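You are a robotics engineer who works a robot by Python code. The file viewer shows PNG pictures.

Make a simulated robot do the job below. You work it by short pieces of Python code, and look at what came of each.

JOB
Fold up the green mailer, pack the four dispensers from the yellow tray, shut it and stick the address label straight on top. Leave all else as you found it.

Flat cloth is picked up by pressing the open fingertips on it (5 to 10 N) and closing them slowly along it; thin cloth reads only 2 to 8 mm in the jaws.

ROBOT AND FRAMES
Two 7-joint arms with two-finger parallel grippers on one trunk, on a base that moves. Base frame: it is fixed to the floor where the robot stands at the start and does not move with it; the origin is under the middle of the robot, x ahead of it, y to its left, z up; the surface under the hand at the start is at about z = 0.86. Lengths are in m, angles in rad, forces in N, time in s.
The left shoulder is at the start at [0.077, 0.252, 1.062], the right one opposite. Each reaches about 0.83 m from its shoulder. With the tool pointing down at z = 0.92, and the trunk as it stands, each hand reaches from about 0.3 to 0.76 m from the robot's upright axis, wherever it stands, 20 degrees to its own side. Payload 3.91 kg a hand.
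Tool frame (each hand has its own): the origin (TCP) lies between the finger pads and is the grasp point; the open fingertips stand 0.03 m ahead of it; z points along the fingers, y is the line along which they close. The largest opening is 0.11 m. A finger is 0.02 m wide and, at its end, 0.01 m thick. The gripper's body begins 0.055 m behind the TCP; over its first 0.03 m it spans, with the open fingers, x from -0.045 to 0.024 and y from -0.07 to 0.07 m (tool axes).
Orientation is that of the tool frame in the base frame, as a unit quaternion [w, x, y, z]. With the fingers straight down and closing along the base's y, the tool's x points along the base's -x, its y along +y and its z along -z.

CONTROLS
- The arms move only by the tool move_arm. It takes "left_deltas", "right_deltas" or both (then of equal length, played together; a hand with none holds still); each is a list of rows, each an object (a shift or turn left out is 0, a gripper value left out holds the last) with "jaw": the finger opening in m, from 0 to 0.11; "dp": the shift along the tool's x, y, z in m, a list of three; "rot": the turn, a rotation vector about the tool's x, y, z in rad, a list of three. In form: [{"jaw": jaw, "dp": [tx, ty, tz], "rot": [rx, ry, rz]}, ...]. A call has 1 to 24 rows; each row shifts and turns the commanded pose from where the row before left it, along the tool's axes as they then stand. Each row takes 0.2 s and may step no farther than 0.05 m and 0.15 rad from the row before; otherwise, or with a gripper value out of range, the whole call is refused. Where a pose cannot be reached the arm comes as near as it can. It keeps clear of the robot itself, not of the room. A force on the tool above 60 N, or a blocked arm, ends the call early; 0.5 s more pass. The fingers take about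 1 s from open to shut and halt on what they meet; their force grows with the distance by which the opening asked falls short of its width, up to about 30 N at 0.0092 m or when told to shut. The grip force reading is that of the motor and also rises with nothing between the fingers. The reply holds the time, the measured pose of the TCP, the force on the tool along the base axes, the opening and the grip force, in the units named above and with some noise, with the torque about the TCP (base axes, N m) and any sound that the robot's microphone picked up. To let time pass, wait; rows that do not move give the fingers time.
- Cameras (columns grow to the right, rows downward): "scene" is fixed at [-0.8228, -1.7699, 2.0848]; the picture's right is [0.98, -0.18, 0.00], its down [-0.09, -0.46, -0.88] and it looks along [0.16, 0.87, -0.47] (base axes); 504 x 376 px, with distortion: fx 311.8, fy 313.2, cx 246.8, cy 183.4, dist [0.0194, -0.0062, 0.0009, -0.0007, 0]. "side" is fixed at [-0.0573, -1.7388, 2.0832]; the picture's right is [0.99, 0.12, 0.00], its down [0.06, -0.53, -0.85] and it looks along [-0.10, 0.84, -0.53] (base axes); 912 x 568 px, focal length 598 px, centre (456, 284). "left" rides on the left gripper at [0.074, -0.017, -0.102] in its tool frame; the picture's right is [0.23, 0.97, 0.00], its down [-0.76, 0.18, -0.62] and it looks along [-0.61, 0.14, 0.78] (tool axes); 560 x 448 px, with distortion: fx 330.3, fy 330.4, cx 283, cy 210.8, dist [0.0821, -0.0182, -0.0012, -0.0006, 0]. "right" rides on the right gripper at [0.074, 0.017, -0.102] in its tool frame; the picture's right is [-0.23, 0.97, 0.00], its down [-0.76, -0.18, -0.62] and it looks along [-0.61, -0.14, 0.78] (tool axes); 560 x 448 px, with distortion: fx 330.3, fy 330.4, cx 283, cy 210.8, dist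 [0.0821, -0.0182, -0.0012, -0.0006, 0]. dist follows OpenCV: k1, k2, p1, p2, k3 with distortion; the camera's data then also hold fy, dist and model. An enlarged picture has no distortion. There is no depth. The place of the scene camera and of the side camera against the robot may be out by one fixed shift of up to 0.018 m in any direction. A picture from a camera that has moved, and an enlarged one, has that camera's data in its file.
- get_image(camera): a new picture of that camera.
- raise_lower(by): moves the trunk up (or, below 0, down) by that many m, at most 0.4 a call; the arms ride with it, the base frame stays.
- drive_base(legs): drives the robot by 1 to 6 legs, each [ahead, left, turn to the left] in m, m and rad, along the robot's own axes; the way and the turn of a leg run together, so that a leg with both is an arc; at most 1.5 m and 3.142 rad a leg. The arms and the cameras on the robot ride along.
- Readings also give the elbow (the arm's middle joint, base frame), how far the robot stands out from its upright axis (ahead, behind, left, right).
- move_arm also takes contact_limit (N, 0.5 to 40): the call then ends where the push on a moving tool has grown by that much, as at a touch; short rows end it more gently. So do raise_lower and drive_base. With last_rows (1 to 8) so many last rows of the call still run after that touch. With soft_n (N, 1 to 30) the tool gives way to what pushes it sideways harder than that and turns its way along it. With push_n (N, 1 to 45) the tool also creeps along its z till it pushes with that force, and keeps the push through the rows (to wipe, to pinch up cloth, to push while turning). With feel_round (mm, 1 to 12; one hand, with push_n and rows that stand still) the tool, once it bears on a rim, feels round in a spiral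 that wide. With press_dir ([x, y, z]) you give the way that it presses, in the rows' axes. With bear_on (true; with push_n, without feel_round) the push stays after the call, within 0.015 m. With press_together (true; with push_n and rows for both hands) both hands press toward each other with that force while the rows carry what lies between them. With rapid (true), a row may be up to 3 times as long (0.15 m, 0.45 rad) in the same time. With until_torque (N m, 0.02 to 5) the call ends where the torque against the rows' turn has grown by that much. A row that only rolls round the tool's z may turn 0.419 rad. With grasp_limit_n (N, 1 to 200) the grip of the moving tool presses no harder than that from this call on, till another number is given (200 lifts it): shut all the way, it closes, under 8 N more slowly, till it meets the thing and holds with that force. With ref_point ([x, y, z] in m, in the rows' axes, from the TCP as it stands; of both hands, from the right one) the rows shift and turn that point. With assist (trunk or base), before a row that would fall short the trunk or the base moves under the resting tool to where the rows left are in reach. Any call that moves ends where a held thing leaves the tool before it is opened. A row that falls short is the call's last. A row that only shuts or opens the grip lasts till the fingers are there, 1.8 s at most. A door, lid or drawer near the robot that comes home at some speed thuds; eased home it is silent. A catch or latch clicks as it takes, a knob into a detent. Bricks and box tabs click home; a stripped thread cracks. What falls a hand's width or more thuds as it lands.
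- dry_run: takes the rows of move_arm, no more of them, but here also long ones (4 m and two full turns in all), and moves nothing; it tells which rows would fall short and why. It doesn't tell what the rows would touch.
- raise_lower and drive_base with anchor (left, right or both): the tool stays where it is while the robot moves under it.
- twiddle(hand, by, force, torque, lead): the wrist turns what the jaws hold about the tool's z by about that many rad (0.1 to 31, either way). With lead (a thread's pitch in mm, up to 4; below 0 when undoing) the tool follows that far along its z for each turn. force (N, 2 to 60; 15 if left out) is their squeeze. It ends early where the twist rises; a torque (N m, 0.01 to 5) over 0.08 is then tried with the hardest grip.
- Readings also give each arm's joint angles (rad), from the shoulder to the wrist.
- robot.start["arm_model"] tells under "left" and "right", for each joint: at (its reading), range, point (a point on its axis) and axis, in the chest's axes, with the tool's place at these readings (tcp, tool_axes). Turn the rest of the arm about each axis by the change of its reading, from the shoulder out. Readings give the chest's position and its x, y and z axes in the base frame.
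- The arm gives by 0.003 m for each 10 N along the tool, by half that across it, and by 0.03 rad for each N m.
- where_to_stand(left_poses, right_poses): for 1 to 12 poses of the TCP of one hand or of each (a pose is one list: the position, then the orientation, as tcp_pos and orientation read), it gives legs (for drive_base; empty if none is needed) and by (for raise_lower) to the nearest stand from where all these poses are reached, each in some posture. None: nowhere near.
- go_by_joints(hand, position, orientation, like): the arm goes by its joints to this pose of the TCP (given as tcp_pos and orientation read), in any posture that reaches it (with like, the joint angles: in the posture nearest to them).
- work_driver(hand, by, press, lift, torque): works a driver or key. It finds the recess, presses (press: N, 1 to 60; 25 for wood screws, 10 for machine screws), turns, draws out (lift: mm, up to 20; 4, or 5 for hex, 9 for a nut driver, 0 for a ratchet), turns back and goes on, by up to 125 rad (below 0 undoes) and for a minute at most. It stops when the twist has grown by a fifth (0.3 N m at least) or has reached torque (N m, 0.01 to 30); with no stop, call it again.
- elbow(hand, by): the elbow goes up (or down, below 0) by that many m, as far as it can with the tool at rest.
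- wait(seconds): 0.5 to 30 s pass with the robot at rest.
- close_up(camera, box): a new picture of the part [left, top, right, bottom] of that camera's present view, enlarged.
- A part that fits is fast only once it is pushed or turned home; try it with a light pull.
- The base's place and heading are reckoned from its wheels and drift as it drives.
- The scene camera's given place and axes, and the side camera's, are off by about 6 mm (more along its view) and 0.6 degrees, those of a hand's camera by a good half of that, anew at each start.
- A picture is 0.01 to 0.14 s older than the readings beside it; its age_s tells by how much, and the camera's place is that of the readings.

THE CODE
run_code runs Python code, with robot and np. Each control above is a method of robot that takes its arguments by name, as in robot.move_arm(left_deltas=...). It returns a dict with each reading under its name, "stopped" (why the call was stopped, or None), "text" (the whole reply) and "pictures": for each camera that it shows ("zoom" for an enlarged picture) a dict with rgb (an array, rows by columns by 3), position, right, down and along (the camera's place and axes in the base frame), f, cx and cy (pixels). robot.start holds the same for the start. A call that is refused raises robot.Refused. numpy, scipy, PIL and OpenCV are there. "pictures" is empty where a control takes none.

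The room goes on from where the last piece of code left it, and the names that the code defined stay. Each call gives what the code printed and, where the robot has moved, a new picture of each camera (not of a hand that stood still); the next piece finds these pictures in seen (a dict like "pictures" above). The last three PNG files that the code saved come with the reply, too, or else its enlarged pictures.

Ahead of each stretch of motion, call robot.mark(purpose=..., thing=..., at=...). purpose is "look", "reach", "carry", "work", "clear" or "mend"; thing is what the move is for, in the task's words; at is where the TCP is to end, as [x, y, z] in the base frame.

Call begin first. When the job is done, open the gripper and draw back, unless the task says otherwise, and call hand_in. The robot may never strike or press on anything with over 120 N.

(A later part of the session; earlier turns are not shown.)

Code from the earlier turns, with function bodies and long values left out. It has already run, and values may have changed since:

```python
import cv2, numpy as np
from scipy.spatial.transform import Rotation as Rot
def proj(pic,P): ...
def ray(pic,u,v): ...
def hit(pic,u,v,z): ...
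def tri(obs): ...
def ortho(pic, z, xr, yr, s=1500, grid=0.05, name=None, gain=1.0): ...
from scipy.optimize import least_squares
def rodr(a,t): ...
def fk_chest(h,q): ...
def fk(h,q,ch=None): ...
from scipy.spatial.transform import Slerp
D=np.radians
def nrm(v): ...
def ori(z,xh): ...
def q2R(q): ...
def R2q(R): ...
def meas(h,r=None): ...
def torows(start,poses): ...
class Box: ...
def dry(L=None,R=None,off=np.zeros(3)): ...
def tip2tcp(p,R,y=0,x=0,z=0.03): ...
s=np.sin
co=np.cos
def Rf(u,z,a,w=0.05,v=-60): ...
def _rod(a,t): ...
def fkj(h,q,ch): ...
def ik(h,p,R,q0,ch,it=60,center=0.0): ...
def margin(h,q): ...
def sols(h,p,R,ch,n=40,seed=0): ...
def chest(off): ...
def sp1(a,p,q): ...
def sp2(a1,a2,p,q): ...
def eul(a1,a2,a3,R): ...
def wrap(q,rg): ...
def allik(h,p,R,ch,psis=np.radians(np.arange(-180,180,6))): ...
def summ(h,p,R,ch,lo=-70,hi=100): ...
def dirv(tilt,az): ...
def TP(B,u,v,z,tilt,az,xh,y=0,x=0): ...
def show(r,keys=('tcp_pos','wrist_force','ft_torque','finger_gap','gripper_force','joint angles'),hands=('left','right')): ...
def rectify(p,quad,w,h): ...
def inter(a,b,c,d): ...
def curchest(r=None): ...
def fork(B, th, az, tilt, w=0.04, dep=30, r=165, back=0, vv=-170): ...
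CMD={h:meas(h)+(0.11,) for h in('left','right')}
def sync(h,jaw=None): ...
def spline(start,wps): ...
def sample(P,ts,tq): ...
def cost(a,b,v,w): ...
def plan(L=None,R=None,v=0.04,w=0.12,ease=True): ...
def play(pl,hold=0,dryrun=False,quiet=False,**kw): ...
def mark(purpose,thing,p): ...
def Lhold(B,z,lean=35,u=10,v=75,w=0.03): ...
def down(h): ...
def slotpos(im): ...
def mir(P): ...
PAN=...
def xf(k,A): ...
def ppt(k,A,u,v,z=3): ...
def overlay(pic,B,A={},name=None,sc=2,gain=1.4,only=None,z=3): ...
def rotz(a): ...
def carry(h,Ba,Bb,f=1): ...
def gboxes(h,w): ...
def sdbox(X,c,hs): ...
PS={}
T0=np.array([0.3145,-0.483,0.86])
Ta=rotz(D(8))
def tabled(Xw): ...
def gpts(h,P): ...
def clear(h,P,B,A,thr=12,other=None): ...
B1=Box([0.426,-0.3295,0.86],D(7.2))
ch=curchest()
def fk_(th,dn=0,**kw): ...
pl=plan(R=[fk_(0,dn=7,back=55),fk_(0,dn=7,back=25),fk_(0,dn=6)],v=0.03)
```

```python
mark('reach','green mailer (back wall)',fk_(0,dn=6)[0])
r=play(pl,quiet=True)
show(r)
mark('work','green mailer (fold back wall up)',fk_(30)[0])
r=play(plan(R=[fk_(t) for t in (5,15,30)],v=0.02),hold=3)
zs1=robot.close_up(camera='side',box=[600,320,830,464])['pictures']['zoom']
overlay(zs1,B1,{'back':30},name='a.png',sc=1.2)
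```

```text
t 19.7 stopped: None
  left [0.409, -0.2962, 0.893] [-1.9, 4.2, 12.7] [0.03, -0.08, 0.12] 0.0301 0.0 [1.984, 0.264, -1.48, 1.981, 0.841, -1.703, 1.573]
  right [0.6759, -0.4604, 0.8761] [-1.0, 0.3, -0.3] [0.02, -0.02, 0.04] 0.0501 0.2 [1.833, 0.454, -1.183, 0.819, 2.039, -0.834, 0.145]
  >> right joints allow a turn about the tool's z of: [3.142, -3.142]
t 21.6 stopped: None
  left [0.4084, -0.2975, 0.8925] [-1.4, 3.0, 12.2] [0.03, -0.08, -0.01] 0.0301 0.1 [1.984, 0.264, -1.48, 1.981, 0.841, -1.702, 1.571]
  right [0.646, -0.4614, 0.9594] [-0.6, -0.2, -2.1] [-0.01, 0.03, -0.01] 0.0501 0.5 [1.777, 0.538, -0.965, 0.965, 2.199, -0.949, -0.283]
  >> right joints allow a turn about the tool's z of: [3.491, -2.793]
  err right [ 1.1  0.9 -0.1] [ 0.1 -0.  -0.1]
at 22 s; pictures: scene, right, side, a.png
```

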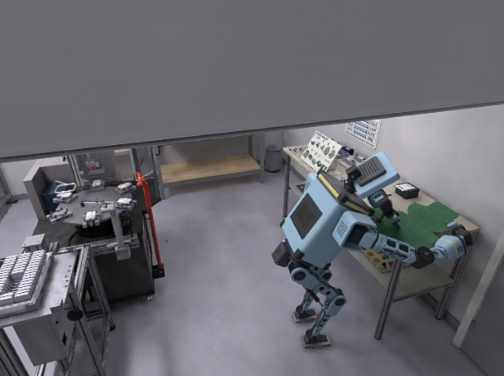

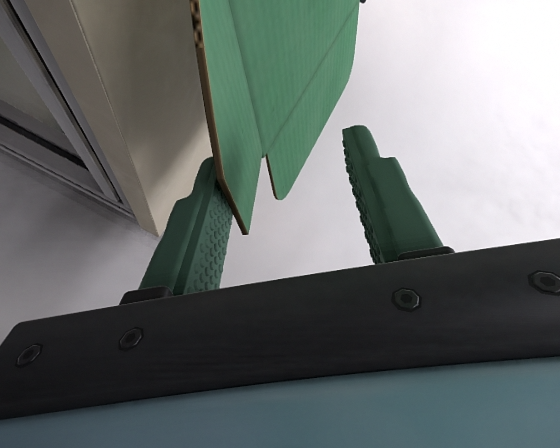

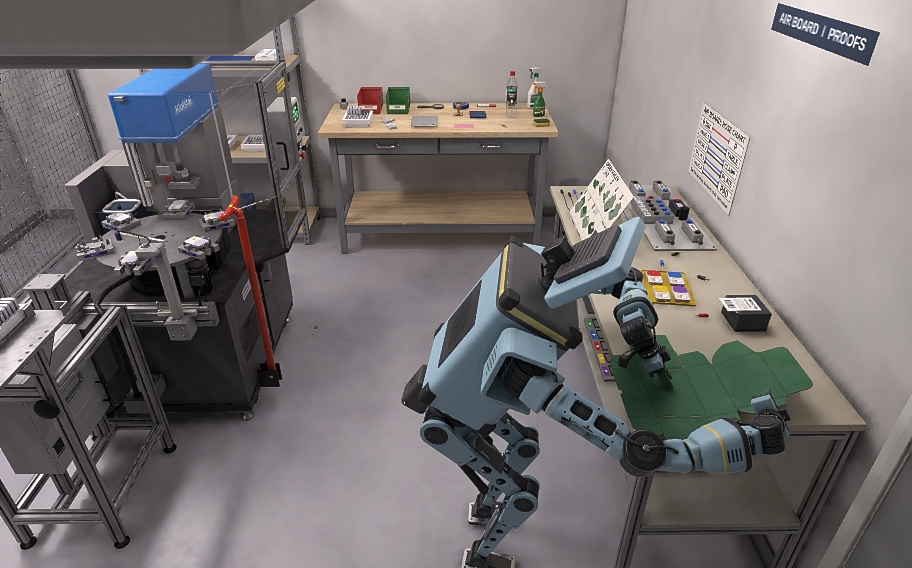

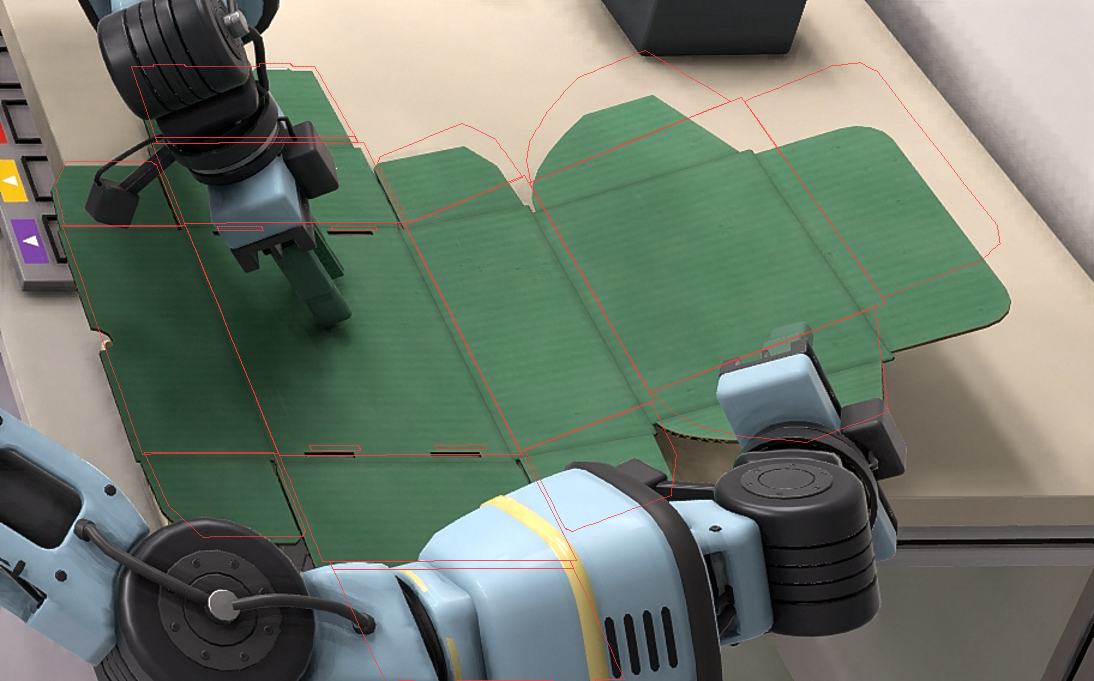

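```python
Rc=rotz(D(0.45));c_old=np.array([0.4512,-0.1742,0.863]);c_new=np.array([0.4553,-0.1665,0.863])
def fixside(p):
    q=dict(p);q['position']=c_new+Rc@(p['position']-c_old)
    for k in('right','down','along'):q[k]=Rc@p[k]
    return q
def side(box): return fixside(robot.close_up(camera='side',box=box)['pictures']['zoom'])
def cam(n): return robot.get_image(camera=n)['pictures'][n]
def fit(obs,B,A,free,pose=False,verbose=True):
    def un(x):
        A2=dict(A);A2.update(zip(free,x[:len(free)]))
        return (Box(B.c+np.r_[x[-3:-1]/1000,0],B.yaw+D(x[-1])) if pose else B),A2
    def f(x):
        B2,A2=un(x);out=[]
        for pic,k,pt,uv in obs:
            X=B2.P(*ppt(k,A2,*pt));out+=list((proj(pic,X)-uv)*np.linalg.norm(X-pic['position'])/pic['f']*1000)
        return np.array(out)
    r=least_squares(f,np.r_[[A.get(k,0) for k in free],[0,0,0] if pose else []].astype(float),loss='soft_l1',f_scale=1.5)
    B2,A2=un(r.x)
    if verbose: print({k:round(float(v),1) for k,v in A2.items()},B2.c,np.degrees(B2.yaw).round(2),'res mm',r.fun.reshape(-1,2).round(1).tolist())
    return B2,A2
zs=fixside(zs1);pr=seen['right']
k=1/1.2
obs=[(zs,'back',(154.5,105,3),np.array([528,207])*k),(zs,'earBL',(136.5,172,3),np.array([464,146])*k),(zs,'dustL',(261,170,3),np.array([652,96])*k),(zs,'lid',(294,97.5,3),np.array([751,150])*k),(zs,'lid',(294,-97.5,3),np.array([893,359])*k),
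(zs,'back',(154.5,-105,3),np.array([655,434])*k),(zs,'base',(73,-107,3),np.array([519,460])*k),(zs,'base',(-73,-107,3),np.array([274,460])*k),(zs,'tuck',(364,-87,3),np.array([1008,310])*k),
(pr,'dustR',(261,-170,3),(248,233)),(pr,'lid',(294,-97.5,3),(265,156)),(pr,'tuck',(364,-87,3),(282,199))]
Bf,Af=fit(obs,B1,{},['back','lid','dustR','tuck','dustL'],pose=True)
overlay(pr,Bf,Af,name='a.png');overlay(zs,Bf,Af,name='b.png',sc=1.2)
```

```text
{'back': 15.4, 'lid': 6.8, 'dustR': 24.2, 'tuck': 0.9, 'dustL': 0.1} [ 0.427  -0.3294  0.86  ] 7.29 res mm [[-0.1, -1.0], [0.6, 0.9], [1.1, -0.2], [-0.2, -0.5], [0.3, -0.3], [0.6, -0.1], [-1.2, 2.0], [-0.8, 2.1], [0.7, 0.6], [-0.1, -2.8], [-0.2, -0.8], [0.8, -0.4]]
at 22 s; pictures: a.png, b.png
```

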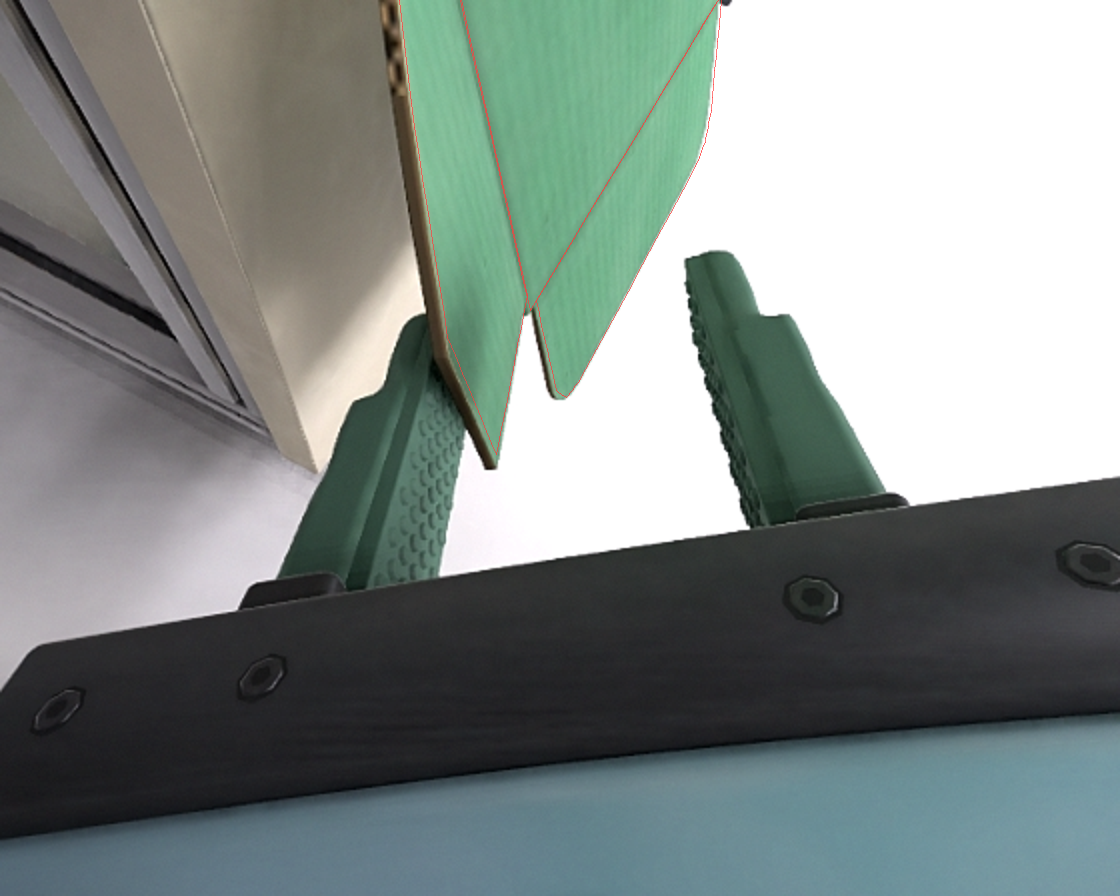

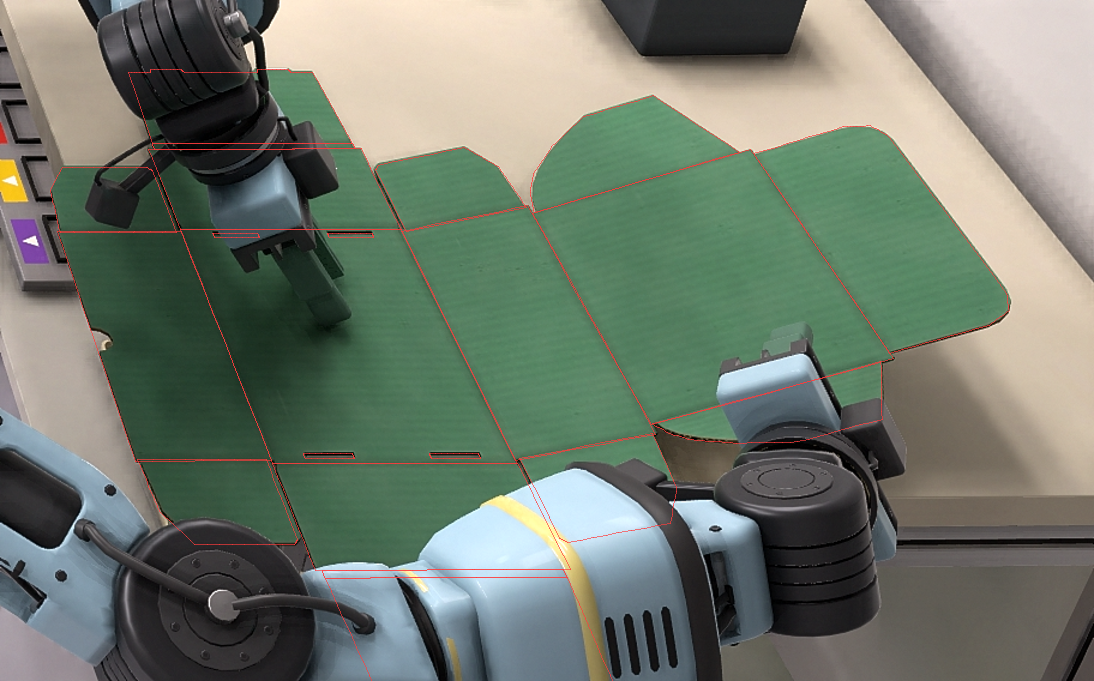

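```python
B1=Bf
def slot(B,A,az,dist=20,w=0.012,u=235,eps=0,mid=False):
    # lower pad lies under the right dust flap, tip 'dist' mm from its crease
    R,t=xf('dustR',A)
    d=np.array([co(D(az))*co(D(eps)),s(D(az))*co(D(eps)),s(D(eps))]);y=nrm(np.array([0,0,1.])-d*d[2]);O=np.stack([np.cross(y,d),y,d],1)
    tip=np.array([u,-97.5-dist,0]);tcp=tip-30*d+y*(1.5 if mid else w*500)
    return (B.P(*(R@tcp+t)),B.R@R@O,w)
KF=[({'back':26,'lid':6,'dustR':24},75,36,0.04,240),({'back':43,'lid':6,'dustR':17},85,22,0.022,236),({'back':65,'lid':6,'dustR':10},100,20,0.012,228),({'back':88,'lid':6,'dustR':5},112,20,0.012,222),({'back':102,'lid':6,'dustR':2},116,20,0.012,222)]
Rp,tp=xf('dustR',Af);print('now, in flap coords: lower tip',Rp.T@(B1.inv(CMD['right'][0]+CMD['right'][1]@[0,-0.025,0.03])-tp),'dir',Rp.T@B1.R.T@CMD['right'][1][:,2])
WP=[]
for A,az,dist,w,u in KF:
    P=slot(B1,A,az,dist,w,u);WP.append(P)
    print(A,P[0],P[1][:,2],clear('right',P,B1,A,other=CMD['left']),'| L',clear('left',CMD['left'],B1,A,thr=25),summ('right',P[0],P[1],ch).split('\n')[-1])
pl=plan(R=WP,v=0.025,w=0.1);print(len(pl['right']),play(pl,dryrun=True))
```

```text
now, in flap coords: lower tip [ 241.1839 -150.1461   -2.3649] dir [ 0.3573  0.9323 -0.0562]
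{'back': 26, 'lid': 6, 'dustR': 24} [ 0.6336 -0.4536  0.9751] [ 0.3123  0.9295 -0.196 ] f-/dustR -0 | L f+/base 0, f-/base -0, f+/table 3, f-/table 3     q6-1 psi [(-70, -5), (25, 50)] best -45 m=0.83 [ 1.69  0.44 -0.67  0.94  2.03 -1.13 -0.27]
{'back': 43, 'lid': 6, 'dustR': 17} [ 0.6101 -0.4515  0.9925] [ 0.1539  0.9801 -0.1253] f-/dustR -0 | L f+/base 0, f-/base -0, f+/table 3, f-/table 3     q6-1 psi [(-70, -10), (25, 50)] best -50 m=0.69 [ 1.7   0.41 -0.59  0.88  2.09 -1.32 -0.57]
{'back': 65, 'lid': 6, 'dustR': 10} [ 0.5653 -0.4585  1.014 ] [-0.0187  0.9754 -0.2199] f+/dustR 9, f-/dustR -0 | L f+/base 0, f-/base -0, f+/table 3, f-/table 3     q6-1 psi [(-70, -5), (30, 50)] best -40 m=0.57 [ 1.77  0.51 -0.75  0.99  2.22 -1.43 -0.88]
{'back': 88, 'lid': 6, 'dustR': 5} [ 0.5066 -0.4652  1.0209] [-0.0112  0.9297 -0.3681] f+/dustR 9, f-/dustR -0 | L f+/base 0, f-/base -0, f+/table 3, f-/table 3     q6-1 psi [(-70, 5), (40, 45)] best -35 m=0.64 [ 1.72  0.69 -0.76  1.37  2.15 -1.36 -1.08]
{'back': 102, 'lid': 6, 'dustR': 2} [ 0.4704 -0.4693  1.016 ] [ 0.0501  0.912  -0.4072] f+/dustR 9, f-/dustR -0 | L f+/base 0, f-/base -0, f+/table 3, f-/table 3     q6-1 psi [(-70, 10), (40, 50)] best -29 m=0.73 [ 1.66  0.83 -0.78  1.61  2.14 -1.23 -1.23]
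17 every row is in reach
at 22 s; pictures: scene, side
```

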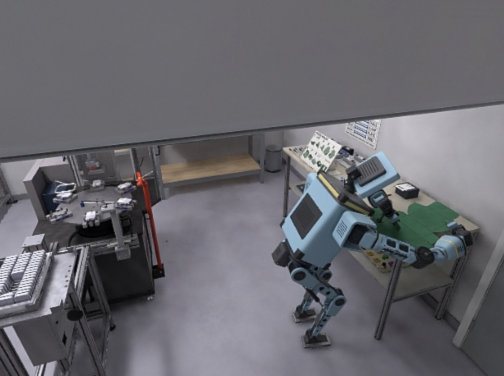

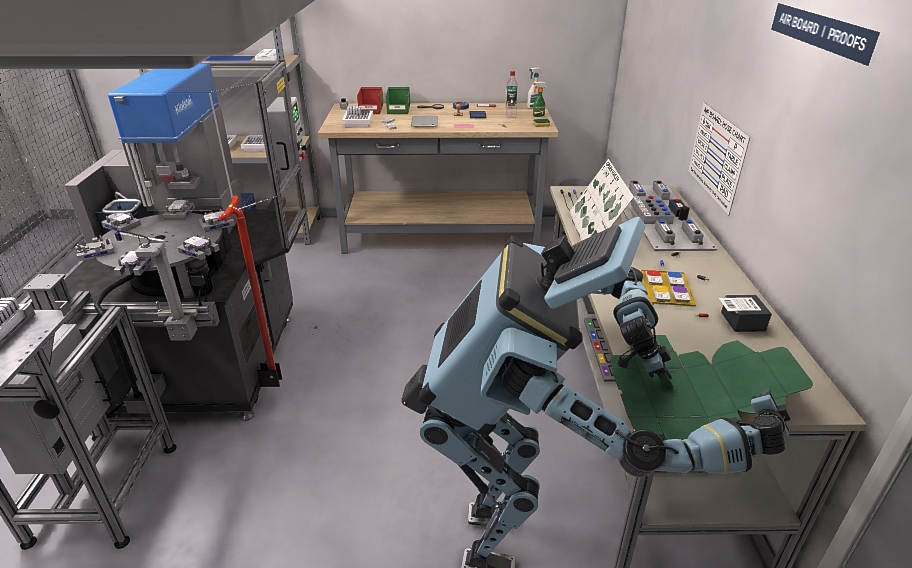

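```python
mark('work','green mailer (fold back wall up)',WP[2][0])
r=play(plan(R=WP[:3],v=0.025,w=0.1),hold=3)
zs=side([600,300,830,444]);pr=cam('right');pL=cam('left')
overlay(zs,B1,KF[2][0],name='a.png',sc=1.2);overlay(pL,B1,KF[2][0],name='b.png');overlay(pr,B1,KF[2][0],name='c.png')
```

```text
t 24.5 stopped: None
  left [0.4083, -0.2975, 0.8925] [-0.8, 3.2, 12.7] [0.04, -0.11, 0.01] 0.0301 0.0 [1.979, 0.264, -1.484, 1.979, 0.838, -1.698, 1.571]
  right [0.5646, -0.4602, 1.0141] [0.1, -0.2, 0.5] [-0.02, -0.03, -0.01] 0.0113 0.1 [1.794, 0.532, -0.822, 0.981, 2.279, -1.415, -0.911]
  >> right joints allow a turn about the tool's z of: [4.014, -2.094]
  err right [-0.7 -1.7  0.1] [-0.2 -0.2  0.2]
at 25 s; pictures: scene, right, side, a.png, b.png, c.png
```

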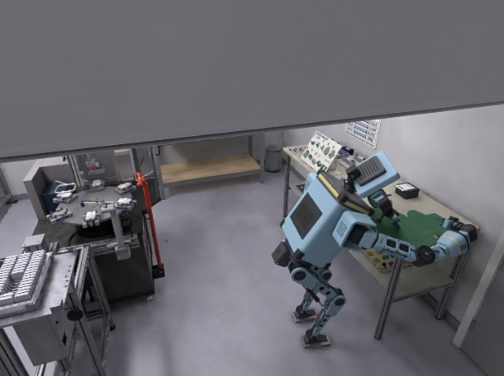

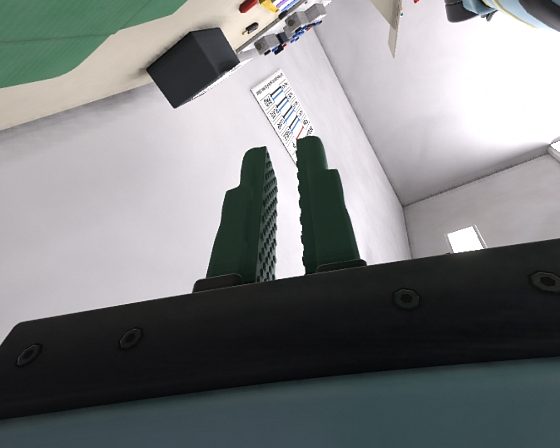

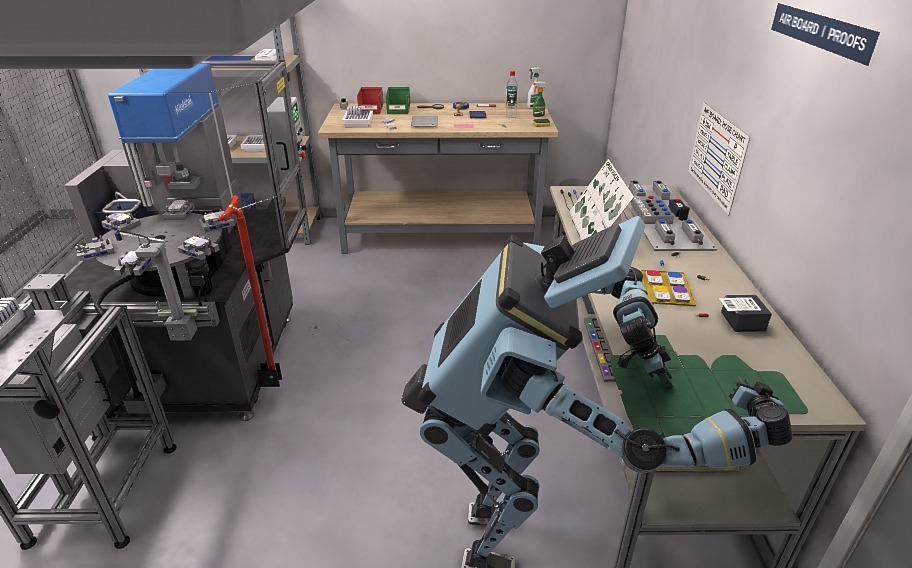

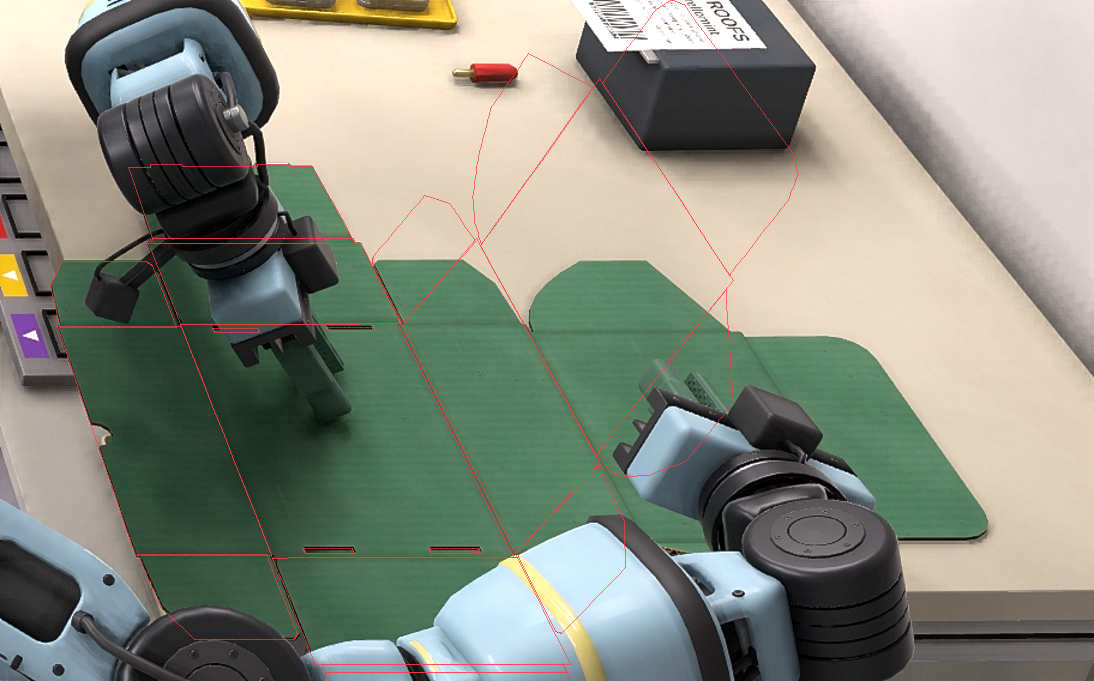

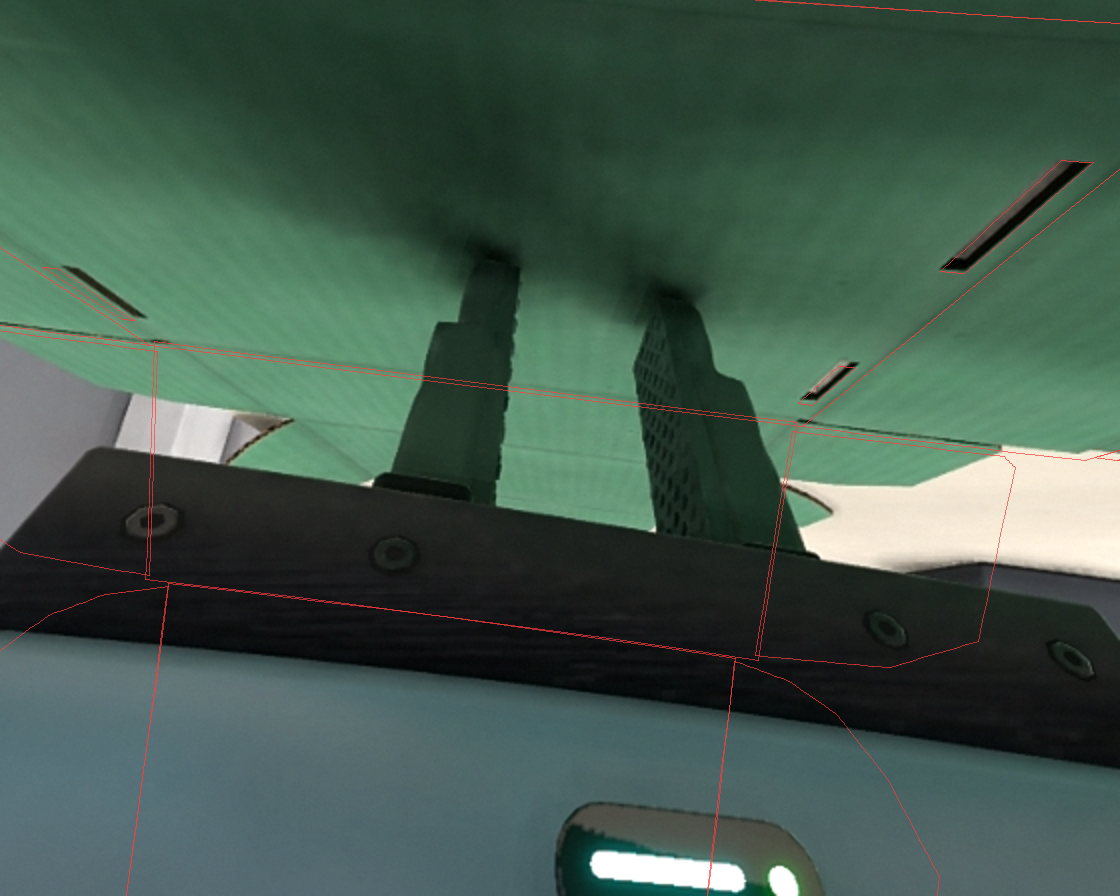

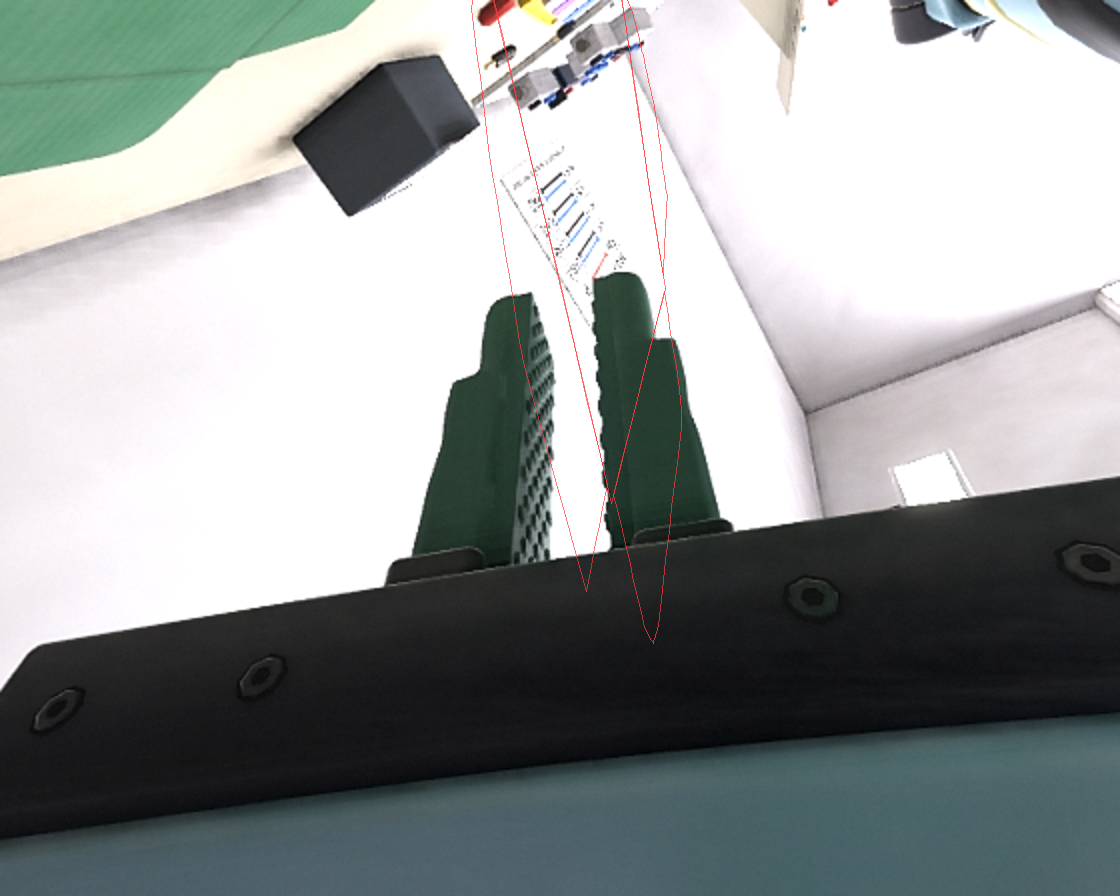

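```python
print(r['text'])
zc_=robot.close_up(camera='scene',box=[390,195,480,262])['pictures']['zoom']
zl=robot.close_up(camera='left',box=[40,170,200,298])['pictures']['zoom']
overlay(zc_,B1,{'dustR':45},name='a.png');overlay(zl,B1,{'dustR':45},name='b.png')
zs=side([700,365,820,440]);overlay(zs,B1,{'dustR':45},name='c.png',sc=1.2)
```

```text
time_s: 24.5
left_tcp_pos: [0.4083, -0.2975, 0.8925]
left_orientation: [0.304, 0.029, 0.952, -0.008]
left_wrist_force: [-0.8, 3.2, 12.7]
left_mean force: [-0.67, 2.84, 12.57]
left_still pressing with: 12
left_ft_torque: [0.04, -0.11, 0.01]
left_finger_gap: 0.0301
left_gripper_force: 0.0
left_joint angles: [1.979, 0.264, -1.484, 1.979, 0.838, -1.698, 1.571]
left_elbow: [0.3102, 0.0172, 1.0185]
right_tcp_pos: [0.5646, -0.4602, 1.0141]
right_orientation: [0.356, -0.461, 0.632, 0.511]
right_wrist_force: [0.1, -0.2, 0.5]
right_mean force: [-0.2, -0.07, 0.09]
right_ft_torque: [-0.02, -0.03, -0.01]
right_finger_gap: 0.0113
right_gripper_force: 0.1
right_joint angles: [1.794, 0.532, -0.822, 0.981, 2.279, -1.415, -0.911]
right_elbow: [0.2745, -0.6924, 0.9874]
right joints allow a turn about the tool's z of: [4.014, -2.094]
trunk travel left (down, up): [-0.327, 0.187]
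robot x, y, heading: [-0.0918, -0.3006, -0.005]
stands out: [0.719, 0.311, 0.368, 0.478]
chest position: [-0.0323, -0.2932, 1.0766]
chest axes: [[0.8485, -0.0009, -0.5291], [0.0009, 1.0, -0.0003], [0.5291, -0.0002, 0.8485]]
at 25 s; pictures: a.png, b.png, c.png
```

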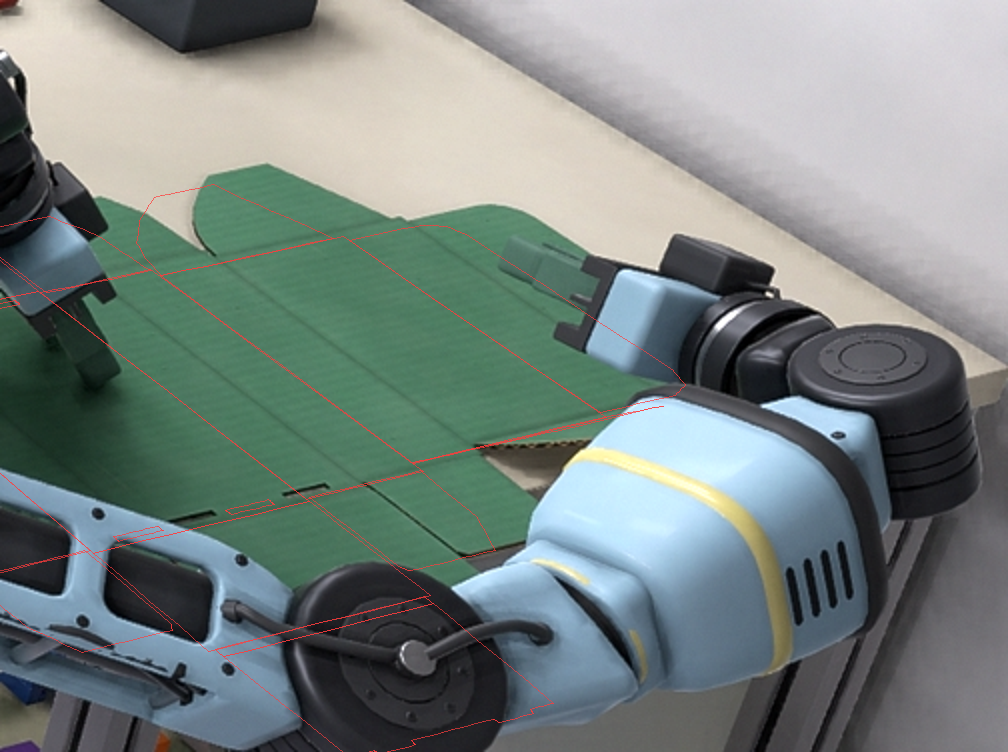

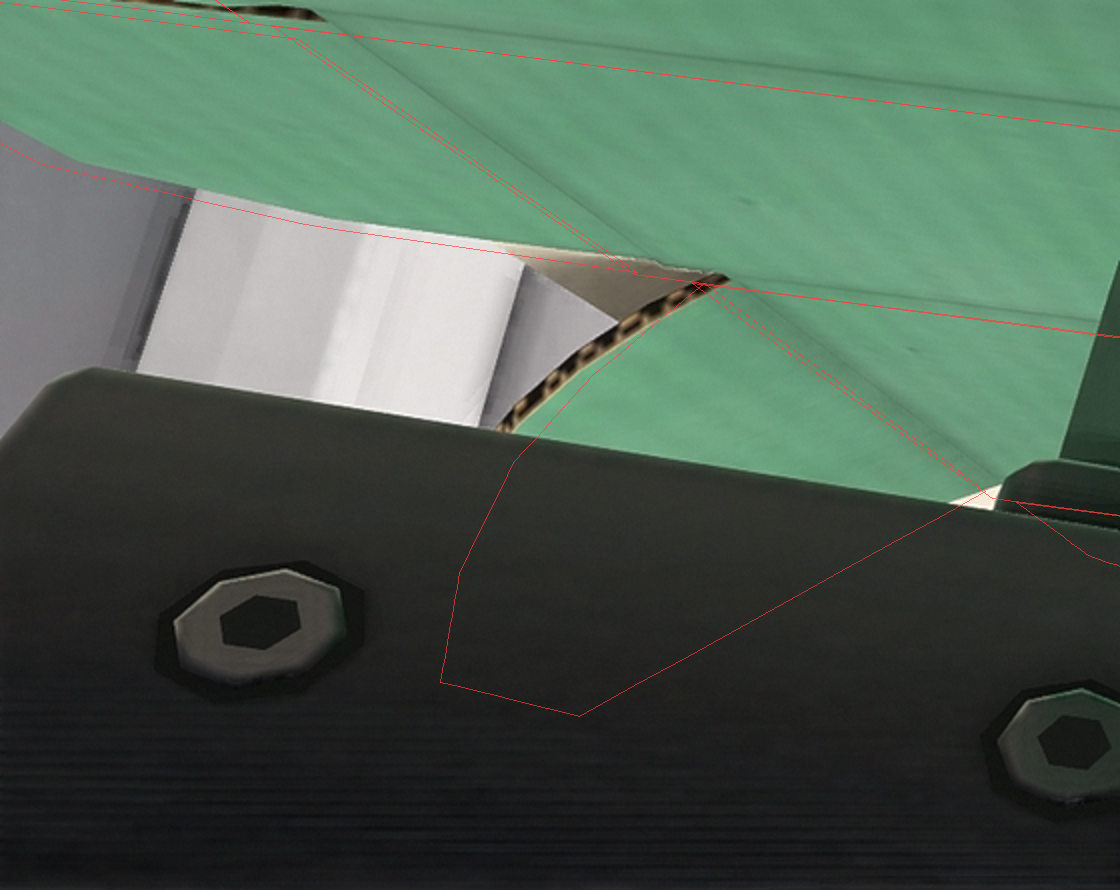

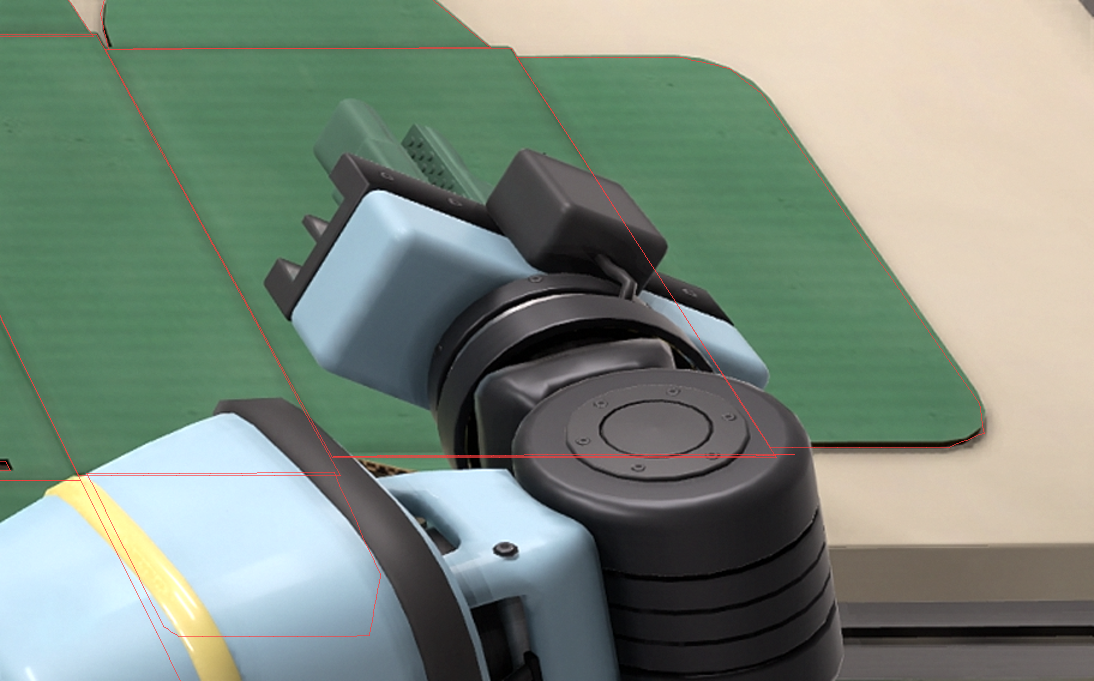

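```python
def slot2(B,A,az,w=0.005,u=233,dist=50,back=0):
    R,t=xf('dustR',A)
    d=np.array([co(D(az)),s(D(az)),0]);y=np.array([0,0,1.]);O=np.stack([np.cross(y,d),y,d],1)
    tcp=np.array([u,-97.5-dist,1.5])-(10+back)*d
    return (B.P(*(R@tcp+t)),B.R@R@O,w)
B1=Box([0.4265,-0.3285,0.86],D(7.3))
A={'dustR':30}
Pp=slot2(B1,A,55,w=0.03,back=62)
mid=(0.5*(CMD['right'][0]+Pp[0])+[0,-0.022,0.01],Slerp([0,1],Rot.from_matrix([CMD['right'][1],Pp[1]]))(0.55).as_matrix(),0.03)
pl=plan(R=[mid,Pp],v=0.035)
for P in pl['right']: print(B1.inv(P[0]),clear('right',P,B1,{'dustR':35},thr=20))
print(play(pl,dryrun=True))
mark('mend','green mailer (back wall)',Pp[0])
r=play(pl)
pr=cam('right');overlay(pr,B1,A,name='a.png')
```

```text
[ 123.2228 -152.1147  152.1282] 
[ 127.6879 -162.7247  147.4524] 
[ 132.5578 -172.2427  141.6963] 
[ 137.8664 -180.2548  135.0247] 
[ 143.6476 -186.3466  127.6024] 
[ 149.9352 -190.1041  119.5941] 
[ 156.7408 -191.4223  111.0163] 
[ 163.9205 -192.2439  100.9675] 
[ 171.4397 -192.8202   89.4683] 
[ 179.2952 -192.9517   76.7646] 
[ 187.4841 -192.4389   63.1028] 
[ 191.7025 -191.8785   55.9895] f+/dustR 15
every row is in reach
t 27.4 stopped: None
  left [0.4083, -0.2975, 0.8925] [1.0, 2.2, 11.7] [0.03, -0.17, -0.01] 0.0301 0.0 [1.983, 0.264, -1.48, 1.983, 0.838, -1.702, 1.573]
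  right [0.6412, -0.4948, 0.9166] [0.3, -0.5, 0.3] [-0.01, 0.04, 0.01] 0.0298 0.1 [1.77, 0.651, -1.098, 1.098, 2.084, -0.81, 0.255]
  >> right joints allow a turn about the tool's z of: [2.967, -3.316]
  err right [ 0.2 -0.3  0.6] [ 0.3 -0.3 -0. ]
at 27 s; pictures: scene, right, side, a.png
```

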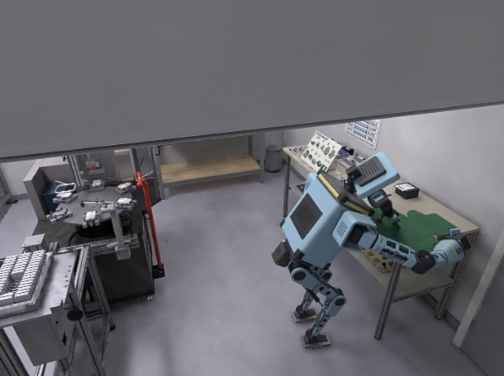

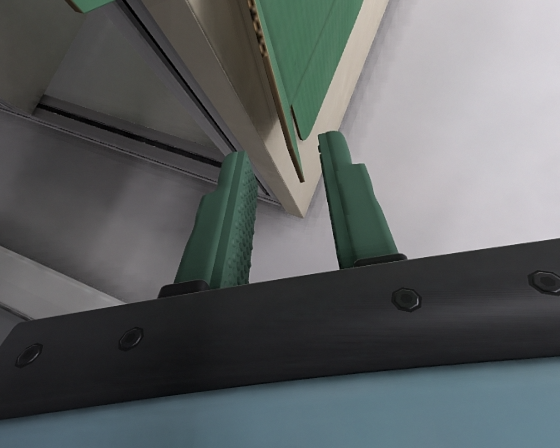

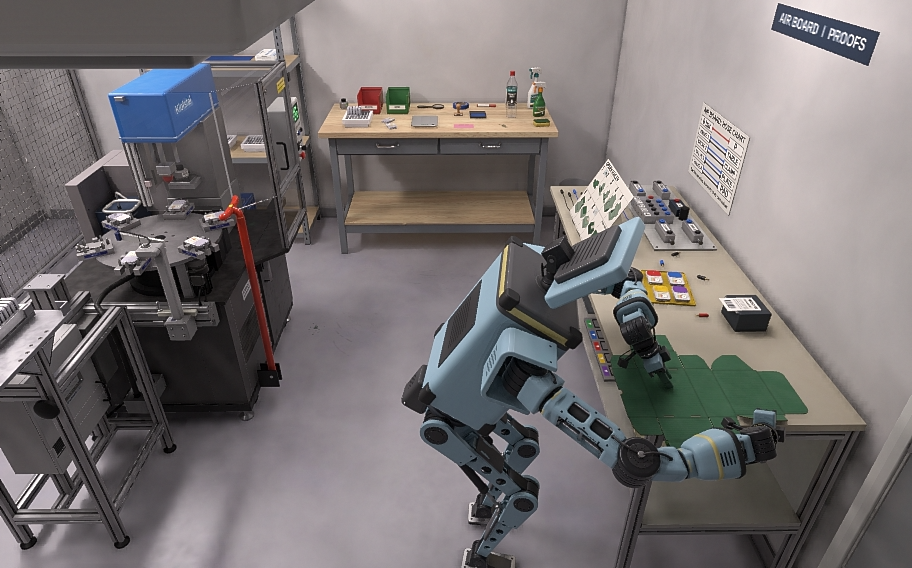

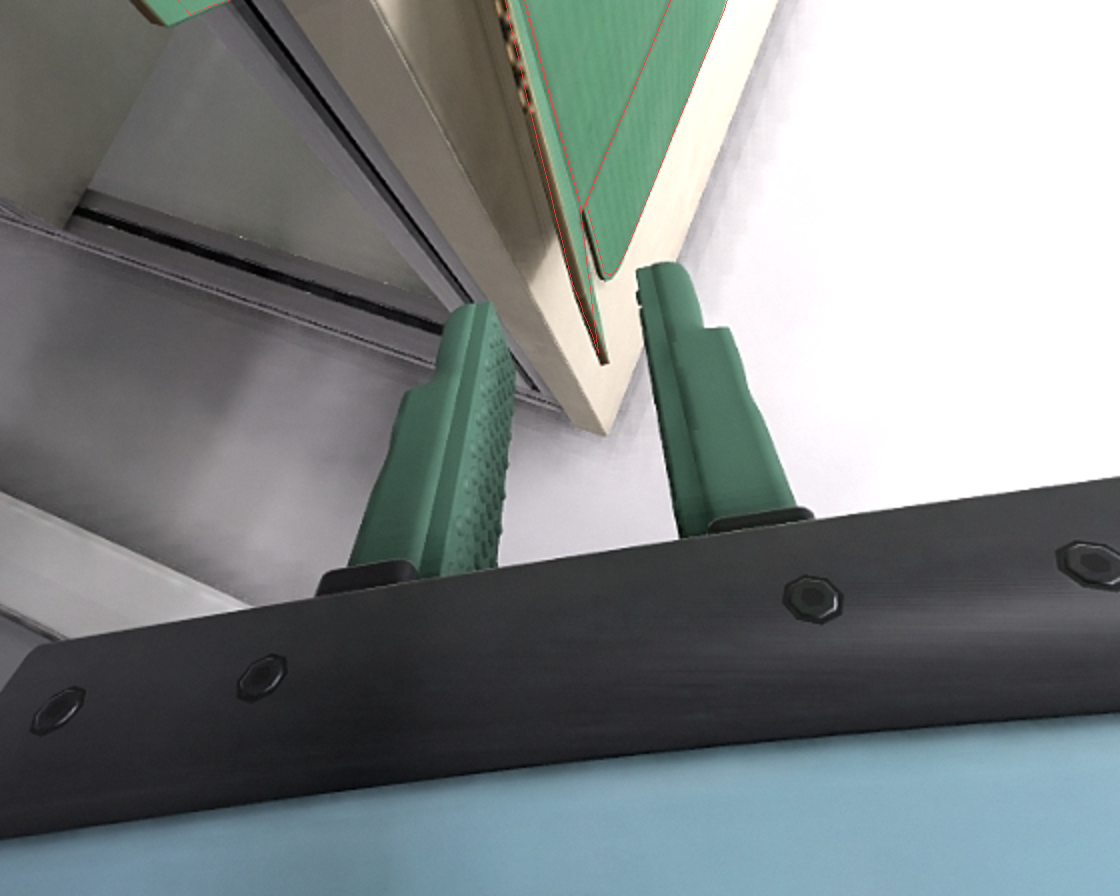

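```python
ent=[slot2(B1,A,55,w=0.018,back=25),slot2(B1,A,55,w=0.011,back=3),slot2(B1,A,55,w=0.005)]
for P in ent: print(clear('right',P,B1,A,thr=10))
def KS(th):
    Aa={'back':th,'lid':min(7,th*0.45),'dustR':np.interp(th,[0,20,70,105],[30,27,12,4])}
    az=np.interp(th,[0,15,45,70,90,120],[55,60,80,98,110,120])
    return slot2(B1,Aa,az,dist=np.interp(th,[0,30],[50,45]),u=np.interp(th,[0,90],[233,228])),Aa
for th in (0,8,16,30,45,70,90,105,120):
    P,Aa=KS(th);print(th,P[0],clear('right',P,B1,Aa,other=CMD['left']),'| L',clear('left',CMD['left'],B1,Aa,thr=25).replace('f+/base 0, f-/base -0,',''),summ('right',P[0],P[1],ch).split('\n')[-1])
mark('mend','green mailer (back wall)',ent[-1][0])
r=play(plan(R=ent,v=0.02),hold=2)
if not r['stopped'] and np.linalg.norm(r['right_wrist_force'])<5:
    mark('work','green mailer (fold back wall up)',KS(45)[0][0])
    r=play(plan(R=[KS(t)[0] for t in (8,16,30,45)],v=0.022,w=0.09),hold=3);print(r['right_mean force'],r['left_mean force'])
    zs=side([600,300,830,444]);pr=cam('right')
    overlay(zs,B1,KS(45)[1],name='a.png',sc=1.2);overlay(pr,B1,KS(45)[1],name='c.png')
```

```text
f+/dustR 7, f-/dustR 7
f+/dustR 4, f-/dustR 4, f-/table 3
f+/dustR 1, f-/dustR 1, f-/table 5
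0 [ 0.6707 -0.4463  0.8906] f+/dustR 1, f-/dustR 1, f-/table 5 | L f+/base 1, f-/base -0, f+/table 3, f-/table 3     q6-1 psi [(-70, 10), (35, 50)] best -29 m=0.84 [ 1.74  0.44 -0.97  0.88  1.94 -0.85  0.21]
8 [ 0.6629 -0.447   0.9144] f+/dustR 1, f-/dustR 1 | L f+/base 1, f-/base -0, f+/table 3, f-/table 3     q6-1 psi [(-70, 0), (25, 50)] best -35 m=0.87 [ 1.66  0.47 -0.86  0.99  1.95 -0.81  0.06]
16 [ 0.6517 -0.448   0.9362] f+/dustR 1, f-/dustR 1 | L f+/base 1, f-/base -0, f+/table 3, f-/table 3     q6-1 psi [(-70, -5), (20, 50)] best -40 m=0.88 [ 1.6   0.48 -0.74  1.07  1.99 -0.81 -0.12]
30 [ 0.6326 -0.4505  0.9641] f+/dustR 1, f-/dustR 1 | L f+/base 1, f-/base -0, f+/table 3, f-/table 3     q6-1 psi [(-70, -10), (20, 50)] best -50 m=0.83 [ 1.57  0.43 -0.56  1.05  1.99 -1.01 -0.35]
45 [ 0.6061 -0.4559  0.9889] f+/dustR 1, f-/dustR 1 | L f+/base 1, f-/base -0, f+/table 3, f-/table 3     q6-1 psi [(-70, -10), (20, 50)] best -55 m=0.79 [ 1.57  0.42 -0.46  1.04  2.01 -1.22 -0.57]
70 [ 0.5518 -0.4649  1.0147] f+/dustR 1, f-/dustR 1 | L f+/base 1, f-/base -0, f+/table 3, f-/table 3     q6-1 psi [(-70, -5), (30, 45)] best -45 m=0.64 [ 1.65  0.55 -0.61  1.16  2.15 -1.36 -0.9 ]
90 [ 0.502  -0.4715  1.0185] f+/dustR 1, f-/dustR 1 | L f+/base 1, f-/base -0, f+/table 3, f-/table 3     q6-1 psi [(-70, 5), (35, 50)] best -35 m=0.70 [ 1.65  0.73 -0.72  1.45  2.16 -1.29 -1.11]
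105 [ 0.4649 -0.4762  1.0109] f+/dustR 1, f-/dustR 1 | L f+/base 1, f-/base -0, f+/table 3, f-/table 3     q6-1 psi [(-70, 5), (35, 55)] best -35 m=0.79 [ 1.53  0.82 -0.63  1.68  2.06 -1.22 -1.24]
120 [ 0.4279 -0.4806  0.9926] f+/dustR 1, f-/dustR 1 | L f+/base 1, f-/base -0, body/lid 2, wrist/lid -1, body/tuck 11, wrist/tuck -3, body/dustL 1, wrist/dustL 7, f+/table 3, f-/table 3     q6-1 psi [(-70, 10), (30, 50)] best -55 m=0.57 [ 1.18  0.64 -0.16  1.94  1.7  -1.37 -1.27]
t 28.8 stopped: None
  left [0.4083, -0.2975, 0.8925] [1.9, 1.4, 12.6] [0.01, -0.16, 0.01] 0.0301 0.1 [1.983, 0.264, -1.482, 1.983, 0.838, -1.702, 1.573]
  right [0.6707, -0.4458, 0.892] [-0.2, -0.2, 0.3] [-0.01, 0.0, -0.01] 0.0056 0.1 [1.789, 0.464, -1.115, 0.88, 2.082, -0.796, 0.171]
  >> right joints allow a turn about the tool's z of: [3.142, -3.142]
  err right [-0.   0.5  1.4] [-0.  -0.1  0.3]
t 31.7 stopped: None
  left [0.4081, -0.2975, 0.8925] [-1.0, 2.1, 12.5] [0.04, -0.05, 0.02] 0.0304 0.0 [1.984, 0.262, -1.477, 1.983, 0.843, -1.705, 1.571]
  right [0.6075, -0.4578, 0.9881] [2.4, -2.1, -0.6] [0.0, 0.02, -0.19] 0.0062 3.1 [1.655, 0.531, -0.744, 1.047, 2.29, -1.086, -0.653]
  >> right joints allow a turn about the tool's z of: [3.84, -2.443]
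  err right [ 1.4 -1.9 -0.8] [ 0.2 -0.1 -0.5]
[2.38, -2.4, -0.61] [-2.02, 2.93, 12.82]
at 32 s; pictures: scene, right, side, a.png, c.png
```

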